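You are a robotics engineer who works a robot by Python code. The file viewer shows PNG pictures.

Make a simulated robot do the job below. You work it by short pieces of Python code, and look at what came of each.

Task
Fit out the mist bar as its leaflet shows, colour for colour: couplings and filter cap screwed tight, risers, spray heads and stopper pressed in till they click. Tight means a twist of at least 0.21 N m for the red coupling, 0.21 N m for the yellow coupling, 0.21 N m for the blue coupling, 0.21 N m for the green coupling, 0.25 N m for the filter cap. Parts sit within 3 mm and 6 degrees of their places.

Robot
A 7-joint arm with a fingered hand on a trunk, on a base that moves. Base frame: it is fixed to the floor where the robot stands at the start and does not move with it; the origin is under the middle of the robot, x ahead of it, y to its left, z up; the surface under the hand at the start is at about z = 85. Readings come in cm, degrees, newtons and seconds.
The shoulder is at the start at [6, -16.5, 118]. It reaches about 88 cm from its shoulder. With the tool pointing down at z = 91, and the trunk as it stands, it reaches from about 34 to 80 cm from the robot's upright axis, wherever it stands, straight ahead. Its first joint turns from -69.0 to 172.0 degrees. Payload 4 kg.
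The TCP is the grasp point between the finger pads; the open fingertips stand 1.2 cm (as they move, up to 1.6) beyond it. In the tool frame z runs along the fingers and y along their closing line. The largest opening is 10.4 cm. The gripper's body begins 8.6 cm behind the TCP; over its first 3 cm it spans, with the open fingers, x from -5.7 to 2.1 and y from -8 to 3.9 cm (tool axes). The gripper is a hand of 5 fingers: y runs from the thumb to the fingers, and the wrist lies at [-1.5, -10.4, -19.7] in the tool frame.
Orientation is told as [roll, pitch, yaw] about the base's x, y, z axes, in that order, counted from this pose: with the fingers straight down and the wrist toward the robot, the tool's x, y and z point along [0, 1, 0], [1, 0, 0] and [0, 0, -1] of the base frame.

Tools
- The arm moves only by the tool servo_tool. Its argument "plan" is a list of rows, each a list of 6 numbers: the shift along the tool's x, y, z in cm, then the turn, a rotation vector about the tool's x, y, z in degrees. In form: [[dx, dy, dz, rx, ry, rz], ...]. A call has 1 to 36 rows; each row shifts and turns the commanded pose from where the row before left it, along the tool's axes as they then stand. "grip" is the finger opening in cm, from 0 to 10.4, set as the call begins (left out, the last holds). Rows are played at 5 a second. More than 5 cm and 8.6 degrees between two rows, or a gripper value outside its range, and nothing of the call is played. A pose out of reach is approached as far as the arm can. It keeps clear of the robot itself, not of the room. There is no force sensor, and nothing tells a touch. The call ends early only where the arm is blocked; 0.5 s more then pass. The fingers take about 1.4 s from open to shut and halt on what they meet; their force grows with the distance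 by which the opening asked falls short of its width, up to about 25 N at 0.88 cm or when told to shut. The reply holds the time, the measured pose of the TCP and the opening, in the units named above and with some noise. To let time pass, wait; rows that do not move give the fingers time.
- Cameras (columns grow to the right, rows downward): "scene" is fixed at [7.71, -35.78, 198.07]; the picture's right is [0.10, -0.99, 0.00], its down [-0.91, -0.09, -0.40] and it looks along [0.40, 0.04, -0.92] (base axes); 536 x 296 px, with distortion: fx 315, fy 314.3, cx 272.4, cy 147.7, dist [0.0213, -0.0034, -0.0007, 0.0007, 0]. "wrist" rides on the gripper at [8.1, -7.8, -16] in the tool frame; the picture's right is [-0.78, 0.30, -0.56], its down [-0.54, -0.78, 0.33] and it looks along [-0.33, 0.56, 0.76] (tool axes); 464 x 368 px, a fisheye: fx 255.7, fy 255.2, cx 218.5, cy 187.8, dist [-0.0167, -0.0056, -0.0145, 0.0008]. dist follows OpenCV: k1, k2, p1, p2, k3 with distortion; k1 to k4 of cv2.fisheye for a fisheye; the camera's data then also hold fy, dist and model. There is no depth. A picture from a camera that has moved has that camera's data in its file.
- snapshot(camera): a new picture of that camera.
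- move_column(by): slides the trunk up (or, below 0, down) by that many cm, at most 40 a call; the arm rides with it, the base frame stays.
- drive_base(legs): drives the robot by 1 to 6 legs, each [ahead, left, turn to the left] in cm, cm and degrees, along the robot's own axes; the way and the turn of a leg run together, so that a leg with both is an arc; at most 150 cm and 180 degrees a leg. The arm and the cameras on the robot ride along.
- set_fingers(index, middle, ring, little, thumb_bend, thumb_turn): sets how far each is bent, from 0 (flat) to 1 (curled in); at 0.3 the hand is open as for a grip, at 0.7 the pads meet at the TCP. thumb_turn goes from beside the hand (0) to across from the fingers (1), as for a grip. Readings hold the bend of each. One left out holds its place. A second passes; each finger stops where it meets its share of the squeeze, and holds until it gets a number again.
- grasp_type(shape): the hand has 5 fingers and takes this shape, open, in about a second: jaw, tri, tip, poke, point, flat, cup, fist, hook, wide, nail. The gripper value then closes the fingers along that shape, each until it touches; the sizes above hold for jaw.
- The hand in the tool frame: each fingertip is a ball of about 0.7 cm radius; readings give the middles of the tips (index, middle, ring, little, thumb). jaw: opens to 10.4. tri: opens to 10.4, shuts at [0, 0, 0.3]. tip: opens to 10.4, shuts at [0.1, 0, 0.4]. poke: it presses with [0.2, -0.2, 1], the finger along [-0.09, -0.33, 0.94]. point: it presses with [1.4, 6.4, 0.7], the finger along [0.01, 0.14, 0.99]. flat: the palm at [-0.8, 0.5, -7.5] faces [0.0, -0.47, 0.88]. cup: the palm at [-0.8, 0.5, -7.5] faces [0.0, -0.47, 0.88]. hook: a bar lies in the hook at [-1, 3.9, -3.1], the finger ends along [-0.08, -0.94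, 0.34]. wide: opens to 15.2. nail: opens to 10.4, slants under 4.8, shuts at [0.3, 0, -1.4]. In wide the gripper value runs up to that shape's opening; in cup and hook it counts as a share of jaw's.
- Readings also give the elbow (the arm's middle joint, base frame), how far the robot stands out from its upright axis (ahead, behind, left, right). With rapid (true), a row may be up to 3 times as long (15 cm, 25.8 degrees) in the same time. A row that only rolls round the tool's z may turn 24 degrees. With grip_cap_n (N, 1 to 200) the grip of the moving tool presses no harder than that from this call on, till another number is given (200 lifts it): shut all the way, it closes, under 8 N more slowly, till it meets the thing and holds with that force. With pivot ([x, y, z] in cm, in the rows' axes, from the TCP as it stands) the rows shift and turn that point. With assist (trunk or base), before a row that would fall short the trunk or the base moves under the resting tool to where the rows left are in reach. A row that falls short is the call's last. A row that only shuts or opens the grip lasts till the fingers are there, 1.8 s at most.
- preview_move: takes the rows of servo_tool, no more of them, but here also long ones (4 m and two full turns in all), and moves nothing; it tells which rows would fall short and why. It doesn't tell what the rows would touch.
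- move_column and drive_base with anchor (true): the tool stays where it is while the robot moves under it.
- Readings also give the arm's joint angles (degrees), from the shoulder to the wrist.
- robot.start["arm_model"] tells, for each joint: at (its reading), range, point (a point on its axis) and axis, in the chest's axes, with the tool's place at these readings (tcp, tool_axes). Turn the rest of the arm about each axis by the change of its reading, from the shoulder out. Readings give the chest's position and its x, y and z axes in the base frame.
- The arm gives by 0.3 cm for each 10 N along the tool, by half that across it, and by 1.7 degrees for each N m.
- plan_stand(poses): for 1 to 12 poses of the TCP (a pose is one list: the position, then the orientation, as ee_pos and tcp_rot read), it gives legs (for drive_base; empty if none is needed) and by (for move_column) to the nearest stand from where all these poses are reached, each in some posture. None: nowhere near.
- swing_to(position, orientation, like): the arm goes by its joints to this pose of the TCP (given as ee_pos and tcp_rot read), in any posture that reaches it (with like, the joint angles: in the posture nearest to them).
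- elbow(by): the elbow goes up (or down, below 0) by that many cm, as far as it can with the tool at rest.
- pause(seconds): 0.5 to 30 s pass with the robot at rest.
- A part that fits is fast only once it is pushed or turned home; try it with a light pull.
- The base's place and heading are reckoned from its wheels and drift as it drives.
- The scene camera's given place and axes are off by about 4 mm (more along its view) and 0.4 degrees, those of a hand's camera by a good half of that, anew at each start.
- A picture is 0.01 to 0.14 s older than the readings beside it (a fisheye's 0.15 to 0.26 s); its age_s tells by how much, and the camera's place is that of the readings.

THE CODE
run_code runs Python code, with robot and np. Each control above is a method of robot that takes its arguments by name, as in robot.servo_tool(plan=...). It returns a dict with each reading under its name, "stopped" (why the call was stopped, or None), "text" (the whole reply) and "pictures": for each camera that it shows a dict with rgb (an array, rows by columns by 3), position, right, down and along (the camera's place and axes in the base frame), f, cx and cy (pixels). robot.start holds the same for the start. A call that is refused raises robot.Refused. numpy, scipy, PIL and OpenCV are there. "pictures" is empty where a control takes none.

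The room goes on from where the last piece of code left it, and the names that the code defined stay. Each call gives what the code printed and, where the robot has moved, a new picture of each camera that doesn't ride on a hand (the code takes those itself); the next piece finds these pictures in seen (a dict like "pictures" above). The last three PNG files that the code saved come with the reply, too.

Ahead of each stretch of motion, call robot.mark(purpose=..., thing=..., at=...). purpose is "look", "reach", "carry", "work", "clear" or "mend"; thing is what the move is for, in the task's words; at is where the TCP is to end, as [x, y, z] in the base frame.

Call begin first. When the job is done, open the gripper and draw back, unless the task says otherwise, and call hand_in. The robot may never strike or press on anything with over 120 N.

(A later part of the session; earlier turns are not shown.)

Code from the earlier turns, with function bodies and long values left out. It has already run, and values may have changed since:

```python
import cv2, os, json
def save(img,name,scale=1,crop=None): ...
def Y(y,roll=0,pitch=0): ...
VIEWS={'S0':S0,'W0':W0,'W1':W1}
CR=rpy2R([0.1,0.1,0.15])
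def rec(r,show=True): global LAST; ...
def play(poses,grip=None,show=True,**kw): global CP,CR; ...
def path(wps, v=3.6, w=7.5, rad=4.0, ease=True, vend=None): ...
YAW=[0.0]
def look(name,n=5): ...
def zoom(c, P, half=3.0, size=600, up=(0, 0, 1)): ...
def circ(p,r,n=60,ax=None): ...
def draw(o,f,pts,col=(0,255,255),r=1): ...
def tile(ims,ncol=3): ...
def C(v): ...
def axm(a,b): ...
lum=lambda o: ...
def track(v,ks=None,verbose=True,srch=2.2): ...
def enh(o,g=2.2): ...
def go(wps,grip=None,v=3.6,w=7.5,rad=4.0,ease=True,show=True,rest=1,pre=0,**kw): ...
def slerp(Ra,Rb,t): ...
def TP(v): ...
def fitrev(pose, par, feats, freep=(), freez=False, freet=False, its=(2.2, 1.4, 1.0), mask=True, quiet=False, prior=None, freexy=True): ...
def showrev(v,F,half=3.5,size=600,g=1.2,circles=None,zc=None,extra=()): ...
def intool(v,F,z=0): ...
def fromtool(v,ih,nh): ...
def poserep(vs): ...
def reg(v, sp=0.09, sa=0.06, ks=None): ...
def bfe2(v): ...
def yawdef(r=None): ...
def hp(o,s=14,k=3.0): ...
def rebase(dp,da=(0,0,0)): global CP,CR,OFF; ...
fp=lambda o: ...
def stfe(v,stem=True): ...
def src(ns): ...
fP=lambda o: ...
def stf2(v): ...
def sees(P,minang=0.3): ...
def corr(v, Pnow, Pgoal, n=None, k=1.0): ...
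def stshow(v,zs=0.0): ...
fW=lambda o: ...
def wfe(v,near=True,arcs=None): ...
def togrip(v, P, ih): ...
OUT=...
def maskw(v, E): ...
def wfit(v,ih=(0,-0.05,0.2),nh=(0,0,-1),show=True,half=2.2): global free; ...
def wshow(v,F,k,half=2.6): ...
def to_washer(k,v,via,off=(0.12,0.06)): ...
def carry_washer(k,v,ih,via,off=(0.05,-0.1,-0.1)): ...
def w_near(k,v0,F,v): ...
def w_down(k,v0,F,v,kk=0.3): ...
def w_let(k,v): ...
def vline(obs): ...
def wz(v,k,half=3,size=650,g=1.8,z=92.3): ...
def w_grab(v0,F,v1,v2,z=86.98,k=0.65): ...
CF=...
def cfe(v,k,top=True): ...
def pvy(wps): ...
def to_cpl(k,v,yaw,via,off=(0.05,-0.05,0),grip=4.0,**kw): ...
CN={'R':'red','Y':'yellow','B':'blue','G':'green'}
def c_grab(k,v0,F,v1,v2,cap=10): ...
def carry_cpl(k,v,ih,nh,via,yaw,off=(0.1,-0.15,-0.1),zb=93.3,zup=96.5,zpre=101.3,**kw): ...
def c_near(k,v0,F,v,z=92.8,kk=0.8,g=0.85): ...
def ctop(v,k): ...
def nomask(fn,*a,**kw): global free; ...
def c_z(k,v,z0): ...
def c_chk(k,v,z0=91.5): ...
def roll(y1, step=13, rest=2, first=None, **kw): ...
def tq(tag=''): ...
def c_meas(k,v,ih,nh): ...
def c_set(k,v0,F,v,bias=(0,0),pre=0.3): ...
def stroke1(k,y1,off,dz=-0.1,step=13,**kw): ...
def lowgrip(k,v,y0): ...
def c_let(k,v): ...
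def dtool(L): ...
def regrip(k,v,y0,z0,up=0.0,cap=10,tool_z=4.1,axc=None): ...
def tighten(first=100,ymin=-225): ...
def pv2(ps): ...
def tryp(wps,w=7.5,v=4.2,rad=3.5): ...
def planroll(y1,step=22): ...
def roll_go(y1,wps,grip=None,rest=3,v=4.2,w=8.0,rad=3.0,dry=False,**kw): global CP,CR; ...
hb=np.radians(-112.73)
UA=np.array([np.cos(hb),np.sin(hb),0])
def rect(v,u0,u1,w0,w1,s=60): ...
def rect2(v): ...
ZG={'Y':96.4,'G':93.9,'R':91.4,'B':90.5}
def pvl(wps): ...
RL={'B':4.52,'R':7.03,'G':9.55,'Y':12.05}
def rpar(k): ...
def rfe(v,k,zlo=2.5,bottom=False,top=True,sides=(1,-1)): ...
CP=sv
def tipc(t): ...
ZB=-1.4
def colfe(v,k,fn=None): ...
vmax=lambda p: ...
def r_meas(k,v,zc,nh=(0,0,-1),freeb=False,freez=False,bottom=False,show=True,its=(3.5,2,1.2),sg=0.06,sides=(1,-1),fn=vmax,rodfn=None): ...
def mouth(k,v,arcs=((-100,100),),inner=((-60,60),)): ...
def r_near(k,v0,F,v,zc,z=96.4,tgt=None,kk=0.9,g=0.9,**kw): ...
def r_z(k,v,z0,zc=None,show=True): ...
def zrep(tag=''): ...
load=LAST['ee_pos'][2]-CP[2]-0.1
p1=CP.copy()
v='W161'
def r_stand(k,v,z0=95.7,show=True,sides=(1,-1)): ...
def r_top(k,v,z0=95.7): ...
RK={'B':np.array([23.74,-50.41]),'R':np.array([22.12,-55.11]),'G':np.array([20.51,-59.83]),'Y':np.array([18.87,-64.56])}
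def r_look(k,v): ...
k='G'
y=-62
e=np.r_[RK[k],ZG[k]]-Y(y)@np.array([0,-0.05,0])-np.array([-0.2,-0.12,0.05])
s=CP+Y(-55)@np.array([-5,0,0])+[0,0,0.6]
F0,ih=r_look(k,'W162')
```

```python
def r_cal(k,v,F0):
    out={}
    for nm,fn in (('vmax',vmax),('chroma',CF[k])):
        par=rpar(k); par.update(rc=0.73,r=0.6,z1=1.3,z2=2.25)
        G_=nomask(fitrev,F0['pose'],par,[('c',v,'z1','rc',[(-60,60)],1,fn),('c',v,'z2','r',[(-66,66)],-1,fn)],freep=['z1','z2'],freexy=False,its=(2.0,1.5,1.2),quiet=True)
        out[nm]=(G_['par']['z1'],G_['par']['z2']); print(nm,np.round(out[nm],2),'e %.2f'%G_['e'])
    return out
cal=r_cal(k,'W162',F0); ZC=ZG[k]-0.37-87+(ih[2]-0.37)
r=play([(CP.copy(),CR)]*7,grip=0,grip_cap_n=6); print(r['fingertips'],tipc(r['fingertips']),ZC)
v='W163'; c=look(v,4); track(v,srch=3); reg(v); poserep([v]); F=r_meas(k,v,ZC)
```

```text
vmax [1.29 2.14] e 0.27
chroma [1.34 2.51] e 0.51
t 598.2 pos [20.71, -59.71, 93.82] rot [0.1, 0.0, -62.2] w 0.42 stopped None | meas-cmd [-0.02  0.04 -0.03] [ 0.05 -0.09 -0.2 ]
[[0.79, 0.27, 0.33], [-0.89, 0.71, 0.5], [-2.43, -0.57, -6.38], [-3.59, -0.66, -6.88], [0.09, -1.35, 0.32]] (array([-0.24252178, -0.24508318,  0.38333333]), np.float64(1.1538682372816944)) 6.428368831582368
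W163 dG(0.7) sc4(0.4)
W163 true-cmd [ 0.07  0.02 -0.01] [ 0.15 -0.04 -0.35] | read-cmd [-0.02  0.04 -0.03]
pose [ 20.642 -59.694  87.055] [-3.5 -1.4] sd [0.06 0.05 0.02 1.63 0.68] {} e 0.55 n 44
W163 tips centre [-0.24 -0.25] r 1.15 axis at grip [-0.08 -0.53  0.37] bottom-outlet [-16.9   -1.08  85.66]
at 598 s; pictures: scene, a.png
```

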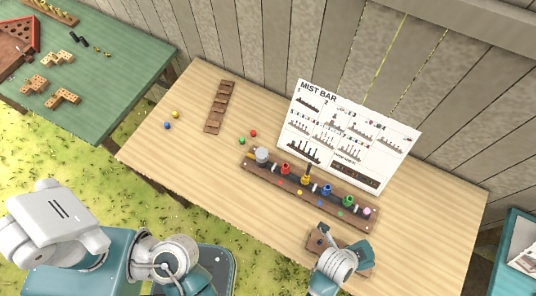

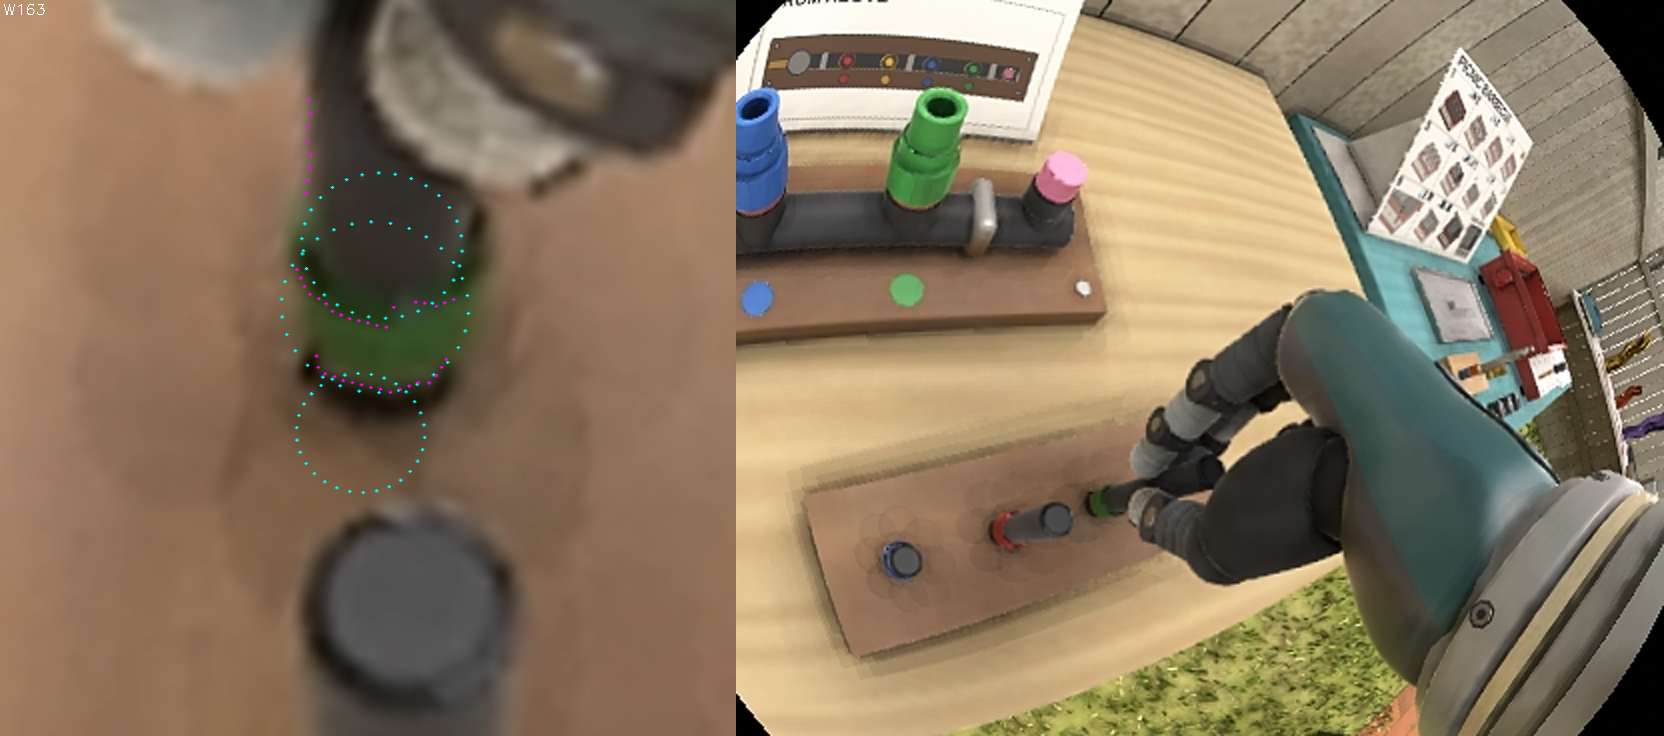

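```python
def r_carry(k,v,zc,via,y2,zb=97.1,zpre=1.3,off=(-0.05,-0.15,0.05),rel=(0,0.15)):
    global CP
    g=tipc(LAST['fingertips'])[0]; zt=zb+1.4+zc+0.37
    robot.mark(purpose='carry',thing=CN[k]+' riser',at=[float(OUT[k][0]),float(OUT[k][1]),round(95.7+zc+0.37,1)])
    s=CP+CR@np.r_[rel,0]; e=np.r_[OUT[k],zt]-Y(y2)@np.r_[g[:2],0]-np.array(off); y1=YAW[0]
    ps0=[(CP+(s-CP)*a+[0,0,dz],CR.copy()) for a,dz in ((0.6,0.35),(1,1.1),(1,2.1))]
    sv=CP.copy(); CP=ps0[-1][0].copy(); d=np.array(via[-1][0][:2])-e[:2]; d/=np.linalg.norm(d)
    wp=[((s[0],s[1],sv[2]+4.6),y1)]+[((p[0],p[1],zt+p[2]),y) for p,y in via]+[((e[0]+d[0]*0.8,e[1]+d[1]*0.8,zt+zpre),y2),(e,y2)]
    try: ps1,yy=path(wp,3.4,7.5,3.0,True)
    finally: CP=sv
    ps=ps0+ps1+[ps1[-1]]*4; t=pv2(ps); print(len(ps),t); assert t.startswith('every')
    r=play(ps); YAW[0]=yy; print([r['fingertips'][i] for i in (0,1,4)],r['joint angles'])
    c=look(v,5); track(v,srch=3); reg(v); poserep([v])
r_carry('G','W164',ZC,[((24.5,-60,-2.0),-60),((31,-59.5,1.0),-55)],-50,rel=(0.1,0.1))
F=r_meas('G','W164',ZC,sides=(),its=(4.5,2.5,1.2))
```

```text
15 every row is in reach
t 602.1 pos [37.92, -58.54, 105.29] rot [-0.2, -0.1, -50.0] w 0.18 stopped None | meas-cmd [-0.05  0.04  0.04] [-0.21  0.09 -0.  ]
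[[0.79, 0.27, 0.33], [-0.96, 0.76, 0.47], [-0.02, -1.36, 0.34]] [103.2, 113.6, -84.0, 103.6, -114.4, 79.6, -142.1]
W164 dY(0.2) dB(0.1) dG(0.2) sc4(0.5)
W164 true-cmd [0.08 0.02 0.02] [-0.23  0.07 -0.11] | read-cmd [-0.05  0.04  0.04]
pose [ 37.811 -58.352  98.473] [ 1.1 -1. ] sd [0.04 0.06 0.01 1.58 0.52] {} e 0.28 n 32
W164 tips centre [-0.29 -0.21] r 1.18 axis at grip [-0.22 -0.29  0.37] bottom-outlet [ 0.26  0.37 97.07]
at 602 s; pictures: scene, a.png
```

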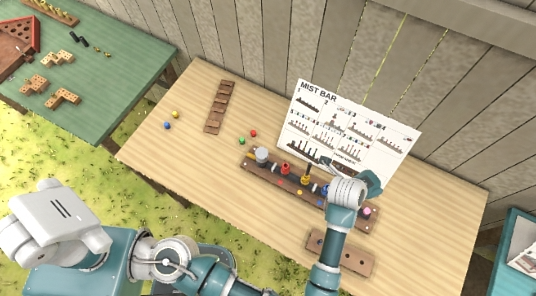

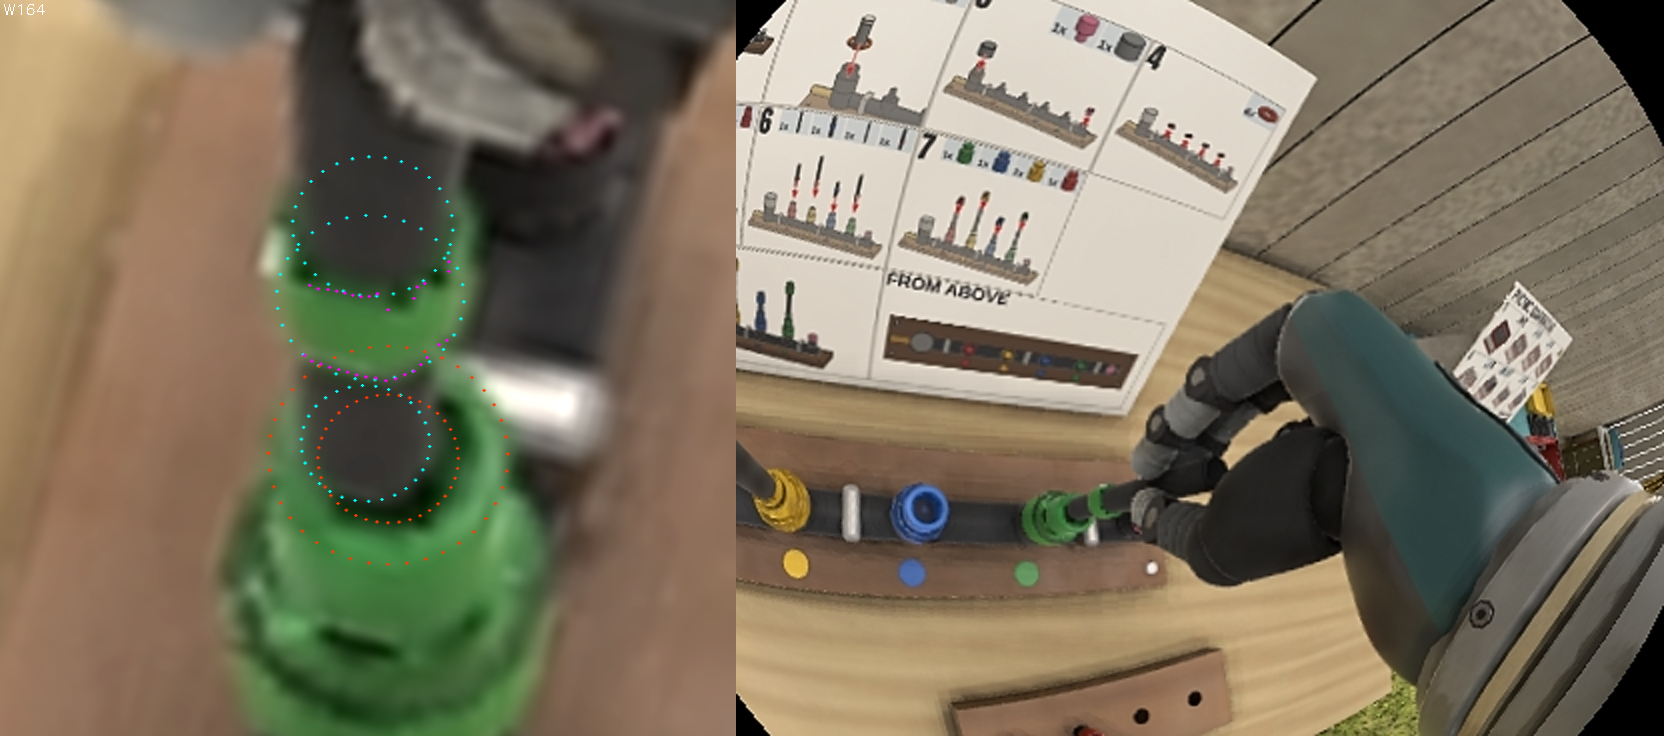

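```python
F=r_meas('G','W164',ZC,F['nh'],sides=(),its=(2,1.2),sg=0.12,show=False); print(F['sd'][:5]); 
F2=r_near('G','W164',F,'W165',ZC,kk=0.7,sides=(),sg=0.1); m=mouth('G','W165')
```

```text
pose [ 37.817 -58.4    98.473] [-0.4 -1.1] sd [0.04 0.05 0.01 1.51 0.79] {} e 0.25 n 33
W164 tips centre [-0.29 -0.21] r 1.18 axis at grip [-0.14 -0.38  0.37] bottom-outlet [ 0.27  0.29 97.07]
[0.04172753 0.05434799 0.01030286 1.50513233 0.78876499]
t 603.4 pos [37.72, -59.1, 104.62] rot [-0.3, 0.6, -50.1] w 0.24 stopped None | meas-cmd [-0.11 -0.22  0.05] [ 0.01 -0.14 -0.1 ]
[[0.74, 0.16, 0.36], [-0.86, 0.68, 0.5], [-0.02, -1.36, 0.34]]
W165 dY(0.2) dB(0.4) dG(0.3) sc4(0.4)
W165 true-cmd [-0.   -0.16  0.01] [ 0.   -0.17 -0.09] | read-cmd [-0.11 -0.22  0.05]
pose [ 37.362 -58.962  97.811] [-3.2  3.9] sd [0.07 0.05 0.02 1.51 2.06] {} e 0.35 n 42
W165 tips centre [-0.29 -0.28] r 1.12 axis at grip [ 0.26 -0.34  0.37] bottom-outlet [-0.31 -0.34 96.42]
coupling seen at [0.01 0.03] e 0.41
at 603 s; pictures: scene, a.png
```

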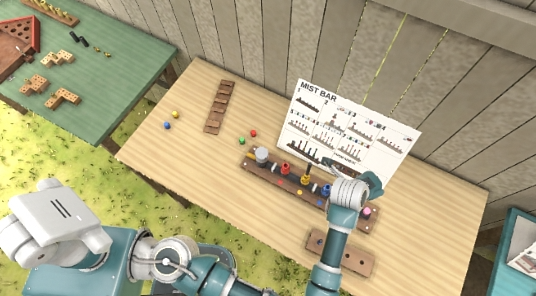

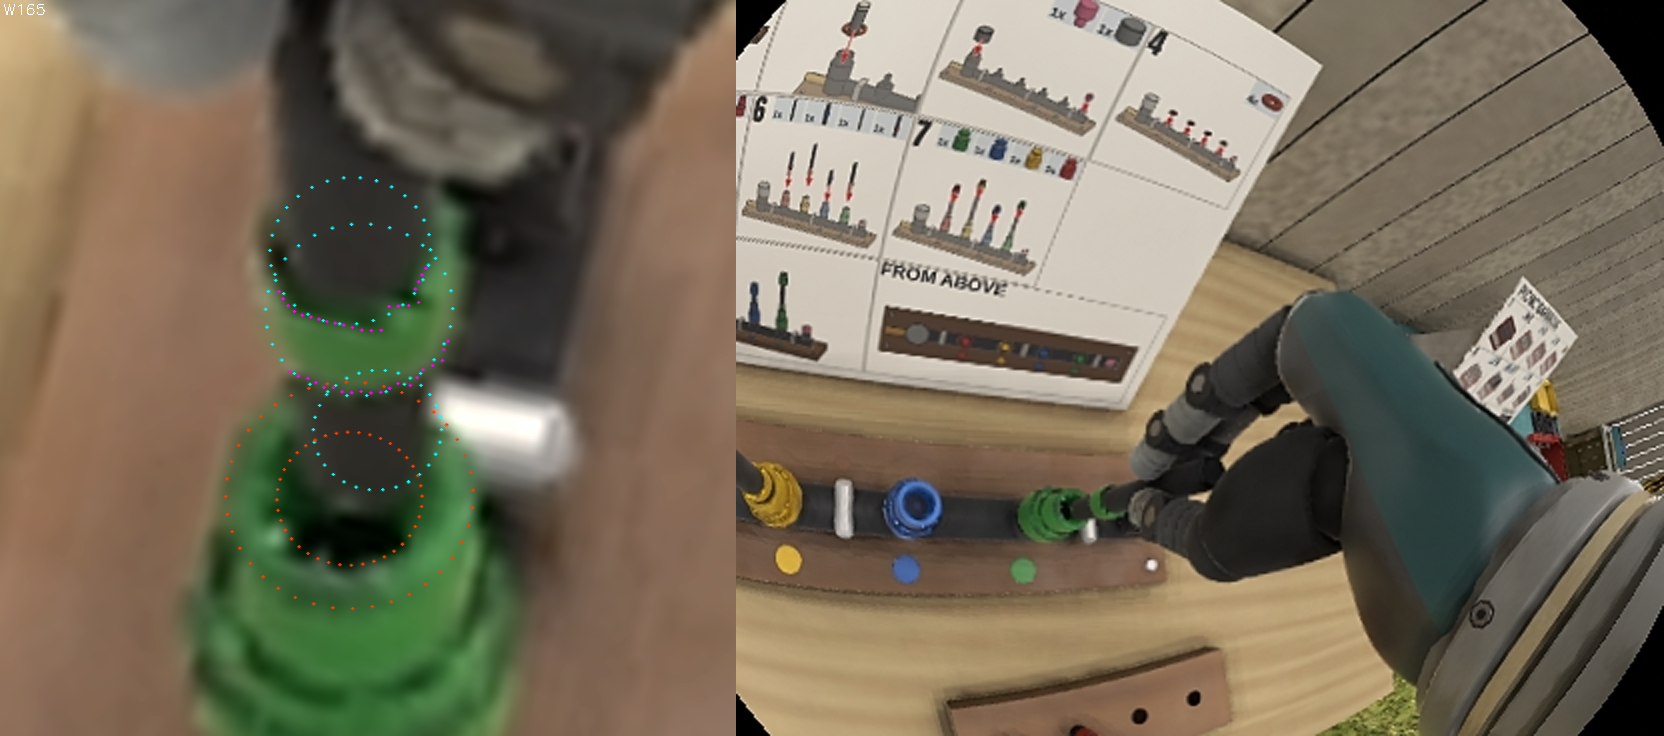

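```python
def r_meas(k,v,zc,nh=(0,0,-1),freeb=False,bottom=True,show=True,its=(3.5,2,1.2),fn=vmax,low=(1,-1),z2=True,**kw):
    g,rr=tipc(VIEWS[v]['tips']); g[2]=0.37; g[:2]+=[0.04,0.02]; p,R=TP(v); G=p+R@g; nh=np.array(nh,float)
    p0=fromtool(v,g-nh*zc,nh); par=rpar(k); par.update(zb=ZB,rb=0.55,rc=0.73,r=0.59,z1=1.22,z2=2.33 if k=='Y' else 2.25)
    def prior(y):
        d=y[:3]+axm(*y[3:5])[:,2]*zc-G; return d/0.004
    fe=[('c',v,'z1','rc',[(-60,60)],1,fn)]
    if z2: fe.append(('c',v,'z2','r',[(-66,66)],-1,fn))
    if low: fe.append(('s',v,(-1.2,-0.4),'r',low,-1,CF[k]))
    if bottom: fe+=[('c',v,'zb','rb',[(-66,66)],-1,CF[k])]
    F=fitrev(p0,par,fe,freep=(['zb'] if freeb else []),freez=True,freet=True,its=its,prior=prior)
    A=axm(*F['pose'][3:5]); F['bot']=F['pose'][:3]+A[:,2]*F['par']['zb']; F['n']=A[:,2]; F['nh']=R.T@A[:,2]
    print(v,'tips centre',np.round(g[:2],2),'r %.2f'%rr,'nh',np.round(F['nh'],3),'bottom-outlet',np.round(F['bot']-np.r_[OUT[k],0],2))
    if show: save(np.hstack([showrev(v,F,3.0,736,1.4,zc=0,circles=[('z1','rc'),('z2','r'),('zb','rb')],extra=[(np.r_[OUT[k],95.95],1.07),(np.r_[OUT[k],95.85],0.63)]),cv2.resize(VIEWS[v]['rgb'],None,fx=2,fy=2,interpolation=cv2.INTER_CUBIC)]),'a.png')
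    return F
for v_ in ('W164','W165'):
    F2=r_meas('G',v_,ZC,bottom=False,low=(),show=False); F2=r_meas('G',v_,ZC,F2['nh'],bottom=False,show=False); F2=r_meas('G',v_,ZC,F2['nh'],its=(2,1.2))
```

```text
pose [ 37.8   -58.325  98.477] [ 2.2 -0.6] sd [0.04 0.02 0.   0.19 0.34] {} e 0.28 n 33
W164 tips centre [-0.25 -0.19] r 1.18 nh [-0.036  0.025 -0.999] bottom-outlet [ 0.24  0.43 97.08]
pose [ 37.75  -58.305  98.477] [ 2.4 -0.1] sd [0.02 0.02 0.   0.19 0.16] {} e 0.24 n 46
W164 tips centre [-0.25 -0.19] r 1.18 nh [-0.032  0.033 -0.999] bottom-outlet [ 0.18  0.45 97.08]
pose [ 37.745 -58.257  98.48 ] [ 2.8 -0.1] sd [0.02 0.03 0.   0.23 0.14] {} e 0.55 n 63
W164 tips centre [-0.25 -0.19] r 1.18 nh [-0.036  0.039 -0.999] bottom-outlet [ 0.17  0.51 97.08]
pose [ 37.543 -58.819  97.79 ] [ 1.6 -0.6] sd [0.05 0.04 0.   0.32 0.41] {} e 0.66 n 39
W165 tips centre [-0.25 -0.26] r 1.12 nh [-0.031  0.004 -1.   ] bottom-outlet [-2.000e-02 -8.000e-02  9.639e+01]
pose [ 37.457 -58.853  97.788] [1.3 0.2] sd [0.02 0.02 0.   0.21 0.16] {} e 0.38 n 47
W165 tips centre [-0.25 -0.26] r 1.12 nh [-0.017  0.009 -1.   ] bottom-outlet [-0.12 -0.12 96.39]
pose [ 37.434 -58.88   97.788] [1.  0.4] sd [0.01 0.02 0.   0.15 0.13] {} e 0.33 n 64
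W165 tips centre [-0.25 -0.26] r 1.12 nh [-0.012  0.008 -1.   ] bottom-outlet [-0.15 -0.16 96.39]
at 603 s; pictures: a.png
```

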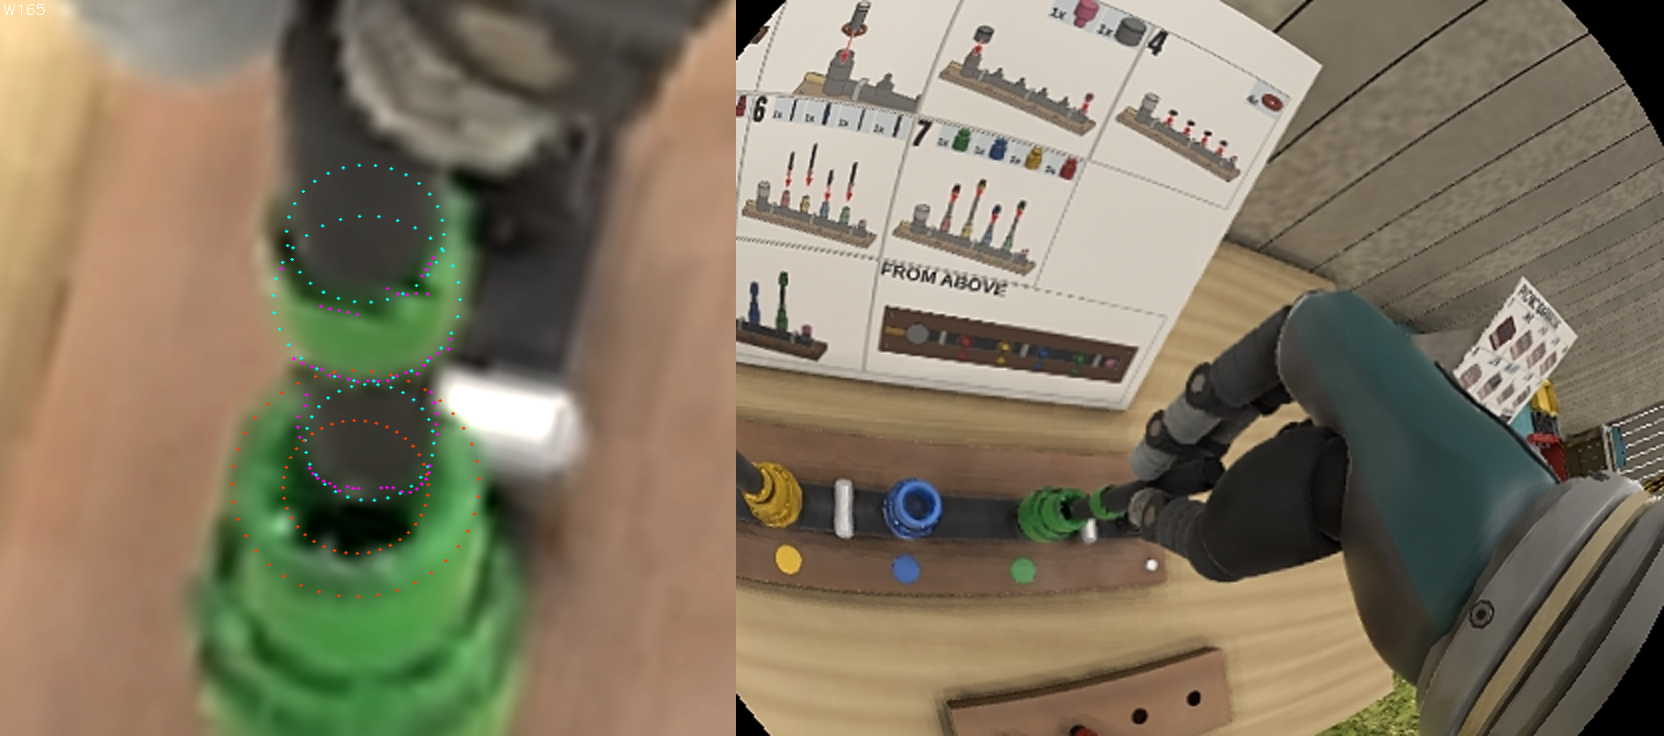

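```python
def r_in(k,v,F,d,zc,depth=0.65):
    robot.mark(purpose='work',thing=CN[k]+' riser',at=[float(OUT[k][0]),float(OUT[k][1]),round(95.7+zc+0.37,1)])
    p1=CP+np.r_[d,0]; D=F['bot'][2]-95.95+depth
    r=play([(p1+[0,0,-a*D],CR) for a in (0.05,0.24,0.48,0.76,1,1,1,1)],show=False); zrep('in')
    c=look(v,5); track(v,srch=3); reg(v); poserep([v]); return r_meas(k,v,zc,F['nh'],bottom=False,low=(),its=(2.5,1.5,1.2))
zrep('before'); F3=r_in('G','W166',F2,(0.10,0.11),ZC)
```

```text
before cmd z 104.57 read 104.62 (0.05) cam (0.03) xy [-0.11 -0.22] w 0.24 [[0.74, 0.16, 0.36], [-0.86, 0.68, 0.5], [-0.02, -1.36, 0.34]]
in cmd z 103.48 read 103.64 (0.16) cam (-0.07) xy [-0.11 -0.14] w 0.25 [[0.74, 0.16, 0.36], [-0.86, 0.68, 0.5], [-0.02, -1.36, 0.34]]
W166 dY(0.8) dB(0.7) dG(0.5) sc4(0.9)
W166 true-cmd [ 0.01 -0.14 -0.08] [ 0.03 -0.1  -0.07] | read-cmd [-0.11 -0.14  0.16]
pose [ 37.59  -58.653  96.618] [ 1.9 -0.1] sd [0.03 0.02 0.   0.18 0.24] {} e 0.26 n 42
W166 tips centre [-0.25 -0.26] r 1.12 nh [-0.028  0.014 -1.   ] bottom-outlet [2.000e-02 9.000e-02 9.522e+01]
at 605 s; pictures: scene, a.png
```

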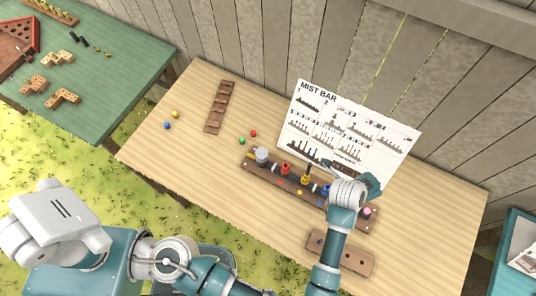

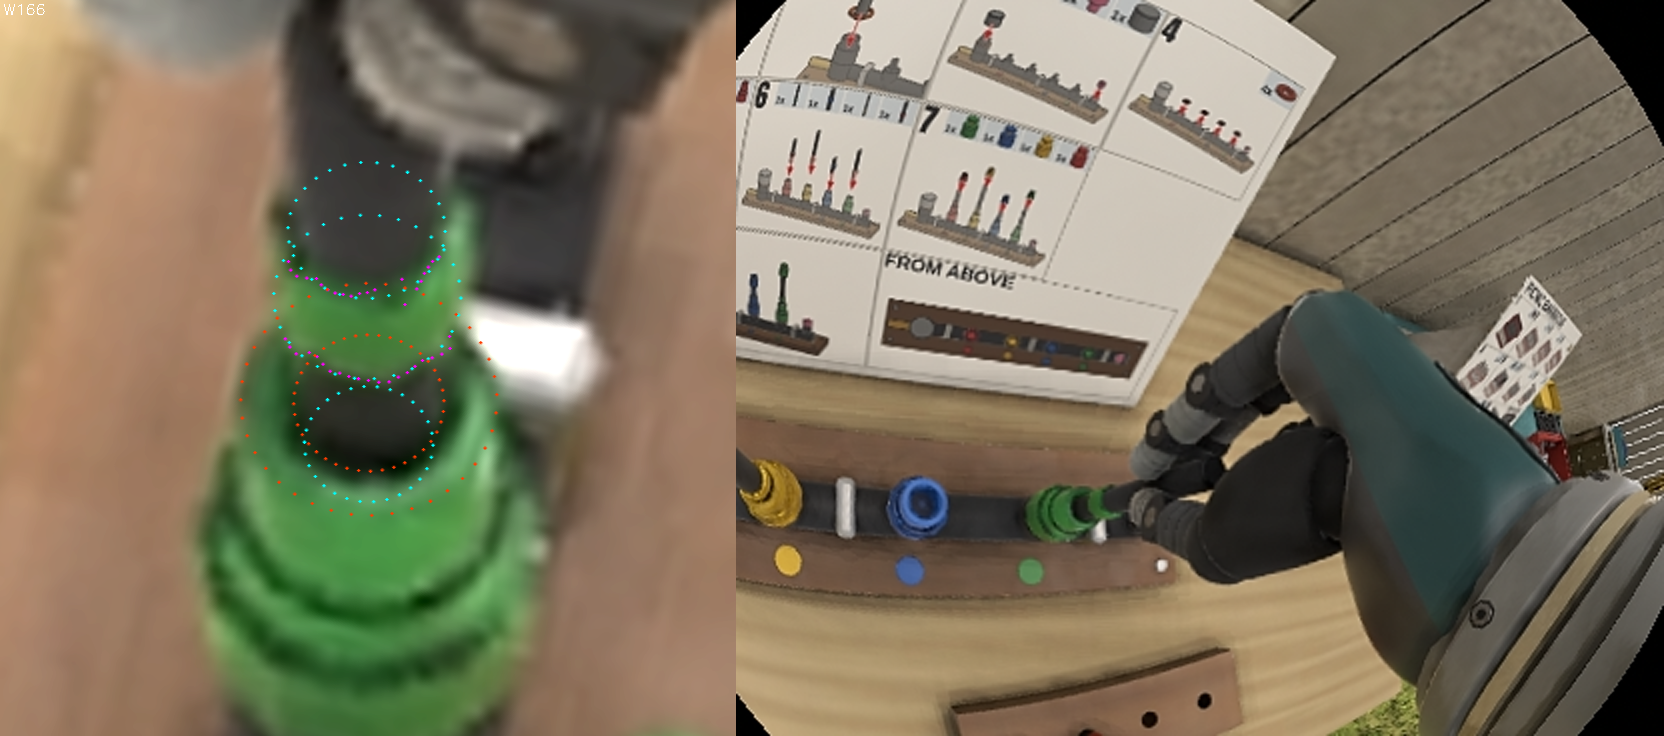

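```python
def r_press(k,v,v0,lat=(0,0),over=0.68,cap=16):
    F=r_z(k,v0,96.7,show=False); D=F['pose'][2]+ZB-94.25+over; p0=CP.copy(); lat=np.r_[lat,0]; print('press by %.2f'%D)
    r=play([(p0+lat*min(1,a*3)+[0,0,-a*D],CR) for a in (0.0,0.08,0.24,0.42,0.6,0.76,0.9,1,1,1,1)],grip=0,grip_cap_n=cap,show=False); zrep('pressed')
    c=look(v,4); track(v,srch=3); reg(v); poserep([v]); return r_z(k,v,95.65)
def r_pull(k,v,base=0.1):
    load=max(0,LAST['ee_pos'][2]-CP[2]-base); p1=CP.copy()
    r=play([(p1+[0,0,d*(load+0.05)],CR) for d in (0.5,1,1)],show=False); zrep('unloaded'); p1=CP.copy()
    r=play([(p1+[0,0,d],CR) for d in (0,0,0.15,0.35,0.55,0.55,0.55,0.55)],grip=0,grip_cap_n=3,show=False); zrep('pull'); print('tips',tipc(LAST['fingertips']))
    c=look(v,5); track(v,srch=3); reg(v); poserep([v]); return r_z(k,v,95.7)
F4=r_press('G','W167','W166',lat=(0,0.12))
```

```text
W166 collar centre over mouth 2.47 foot z 95.24 grip height on rod 6.40 e 0.34
press by 1.67
pressed cmd z 101.81 read 102.42 (0.61) cam (0.52) xy [-0.02 -0.01] w 0.27 [[0.85, -0.1, 0.19], [-1.11, 0.68, 0.43], [0.06, -1.21, 0.26]]
W167 dY(1.0) dB(0.8) dG(0.9) sc4(0.7)
W167 true-cmd [-0.04 -0.16  0.49] [-0.16 -0.3  -0.07] | read-cmd [-0.02 -0.01  0.61]
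W167 collar centre over mouth 1.28 foot z 94.05 grip height on rod 6.48 e 0.53
at 608 s; pictures: scene, a.png
```

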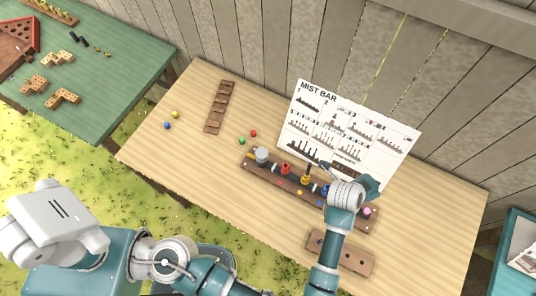

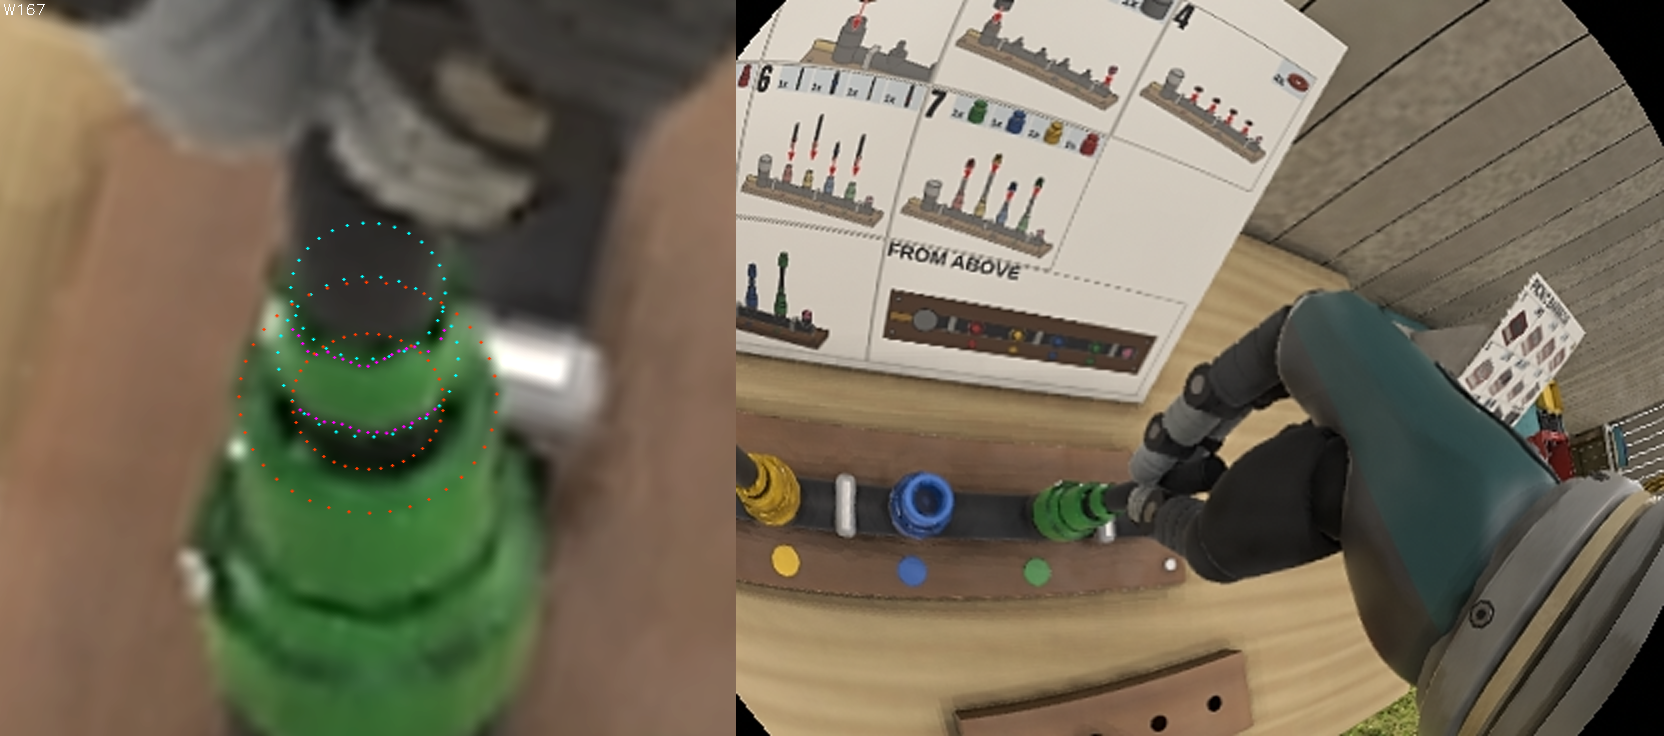

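```python
F4=r_pull('G','W168')
```

```text
unloaded cmd z 102.37 read 102.45 (0.08) cam (0.13) xy [-0.09 -0.01] w 0.27 [[0.85, -0.1, 0.19], [-1.11, 0.68, 0.43], [0.06, -1.21, 0.26]]
pull cmd z 102.92 read 102.99 (0.07) cam (-0.07) xy [-0.14 -0.27] w 0.04 [[0.85, 0.28, 0.42], [-0.88, 0.47, 0.57], [0.05, -1.52, 0.4]]
tips (array([-0.09755052, -0.37664421,  0.46333333]), np.float64(1.1528372007924637))
W168 dY(0.8) dB(1.0) dG(0.9) sc4(0.8)
W168 true-cmd [-0.06 -0.21 -0.09] [ 0.02 -0.2  -0.2 ] | read-cmd [-0.14 -0.27  0.07]
W168 collar centre over mouth 1.44 foot z 94.21 grip height on rod 6.85 e 0.52
at 610 s; pictures: scene, a.png
```

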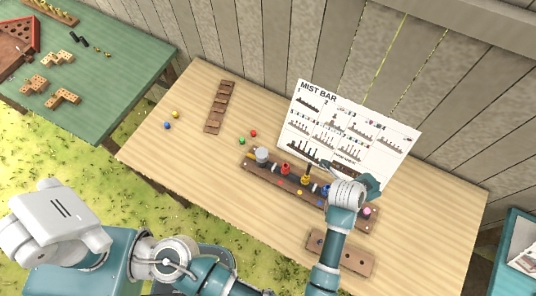

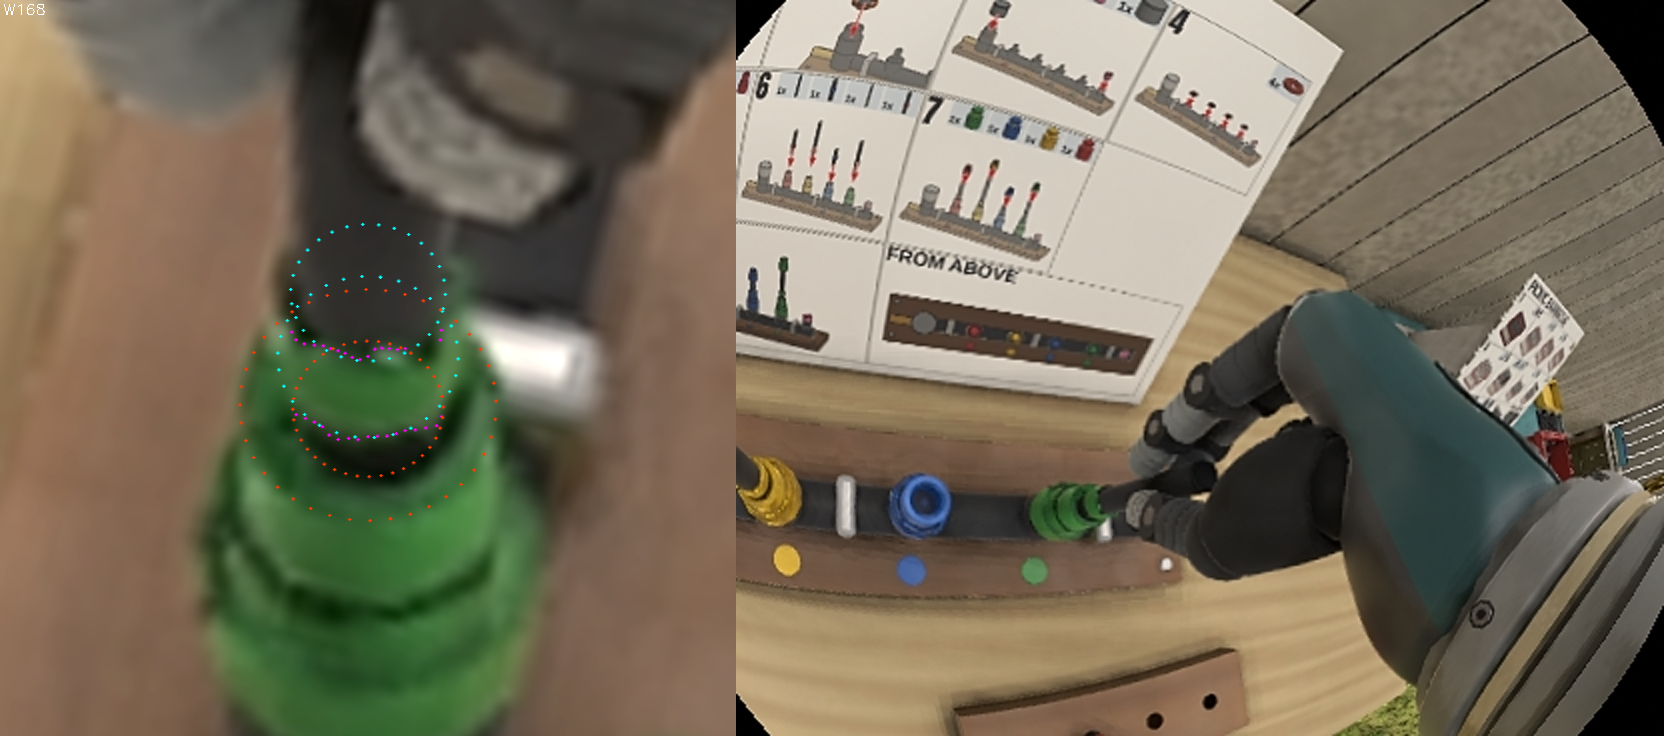

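```python
robot.mark(purpose='clear',thing='green riser',at=[33.5,-62,103.5])
r=play([(CP.copy(),CR)]*5,grip=3.8,show=False); zrep('open')
v='W169'; c=look(v,5); track(v,srch=3); reg(v); poserep([v]); zt=r_top('G',v); r_z('G',v,95.7,show=False)
ims=[]
for v_ in ('W167','W168','W169'):
    o,f,_=zoom(C(v_),np.r_[OUT['G'],zt],1.8,480); o=enh(o,2.4); draw(o,f,circ(np.r_[OUT['G'],zt],0.585,30)); ims.append(o)
for v_ in ('W167','W168','W169'):
    o,f,_=zoom(C(v_),np.r_[OUT['G'],96.8],1.8,480); o=enh(o,1.5); draw(o,f,circ(np.r_[OUT['G'],96.9],0.73,30)); ims.append(o)
save(tile(ims,3),'a.png')
```

```text
open cmd z 102.92 read 103.10 (0.18) cam (0.10) xy [-0.14 -0.16] w 3.92 [[0.9, 2.57, 0.43], [-0.93, 2.55, 0.29], [-0.1, -2.68, 0.34]]
W169 dY(1.6) dB(1.6) dG(1.5)
W169 true-cmd [-0.03 -0.22  0.12] [ 0.   -0.21 -0.08] | read-cmd [-0.14 -0.16  0.18]
W169 top z 105.07 -> collar over mouth 1.35 e 0.45
W169 collar centre over mouth 1.31 foot z 94.08 grip height on rod 7.19 e 0.33
at 613 s; pictures: scene, a.png
```

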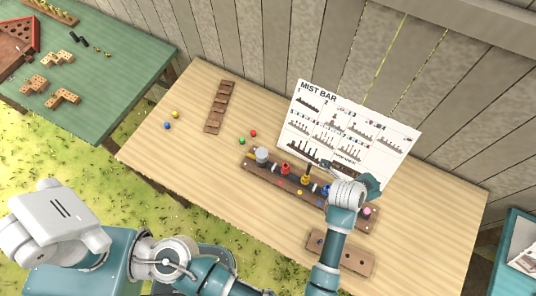

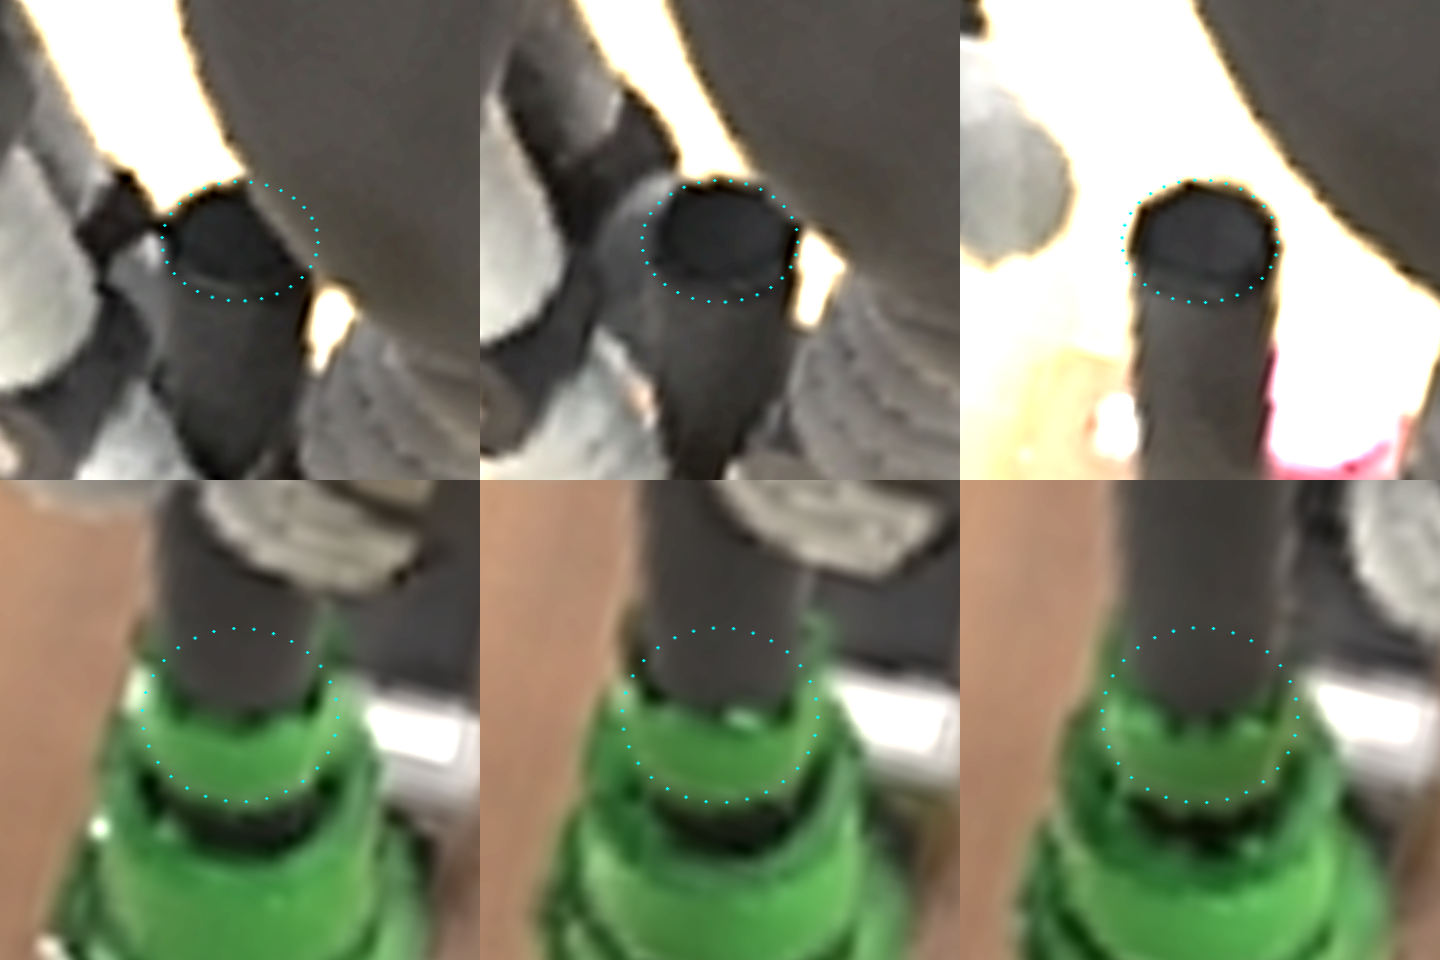

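```python
TOP={'Y':107.6,'G':105.07}
NB=np.array([np.cos(hb+np.pi/2),np.sin(hb+np.pi/2)])
def bar(u,n,k='R'): return OUT[k]+UA[:2]*u+NB*n
def clear(ps,skip=(),ymax=6.0,rad={}):
    lo=np.array([-5.8,-6.8,-12.9]); hi=np.array([2.4,ymax,1.1]); out={}
    for k_,zt in TOP.items():
        if k_ in skip: continue
        Q=np.array([[*OUT[k_],z] for z in np.arange(96,zt+0.01,0.5)]+[[*OUT[k_],zt]]); best=(99,0)
        for i in range(len(ps)-1):
            for a in (0,0.25,0.5,0.75,1):
                p=ps[i][0]*(1-a)+ps[i+1][0]*a; R=slerp(ps[i][1],ps[i+1][1],a); q=(Q-p)@R
                d=np.linalg.norm(np.maximum(0,np.maximum(lo-q,q-hi)),axis=1).min()-rad.get(k_,0.6)
                if d<best[0]: best=(round(float(d),1),i)
        out[k_]=best
    return out
ZG['R']=92.8; ZG['B']=90.75
k='R'; y=-52
robot.mark(purpose='reach',thing='red riser',at=[float(RK[k][0]),float(RK[k][1]),ZG[k]])
e=np.r_[RK[k],ZG[k]]-Y(y)@np.array([-0.05,-0.1,0])-np.array([-0.12,-0.06,0.0]); s=CP+np.array([-4.5,-2.6,0.9])
r=go([(s,-50),((e[0]+2.0,e[1]-0.8,99.5),y),((e[0],e[1],96.8),y),(e,y)],rest=4,v=3.6,rad=2.5)
F0,ih=r_look(k,'W170')
```

```text
t 615.8 pos [22.11, -55.24, 92.73] rot [0.1, 0.1, -52.4] w 3.92 stopped None | meas-cmd [-0.23 -0.14 -0.07] [ 0.14 -0.02 -0.4 ]
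W170 dB(1.4) dG(1.0) sc4(1.0)
W170 true-cmd [-0.12 -0.1  -0.1 ] [ 0.02 -0.19 -0.31] | read-cmd [-0.23 -0.14 -0.07]
pose [ 22.098 -55.082  87.   ] [0. 0.] sd [0.01 0.02 0.   0.   0.  ] {} e 0.53 n 84
in tool [-0.03 -0.17  0.27]
at 616 s; pictures: scene, a.png
```

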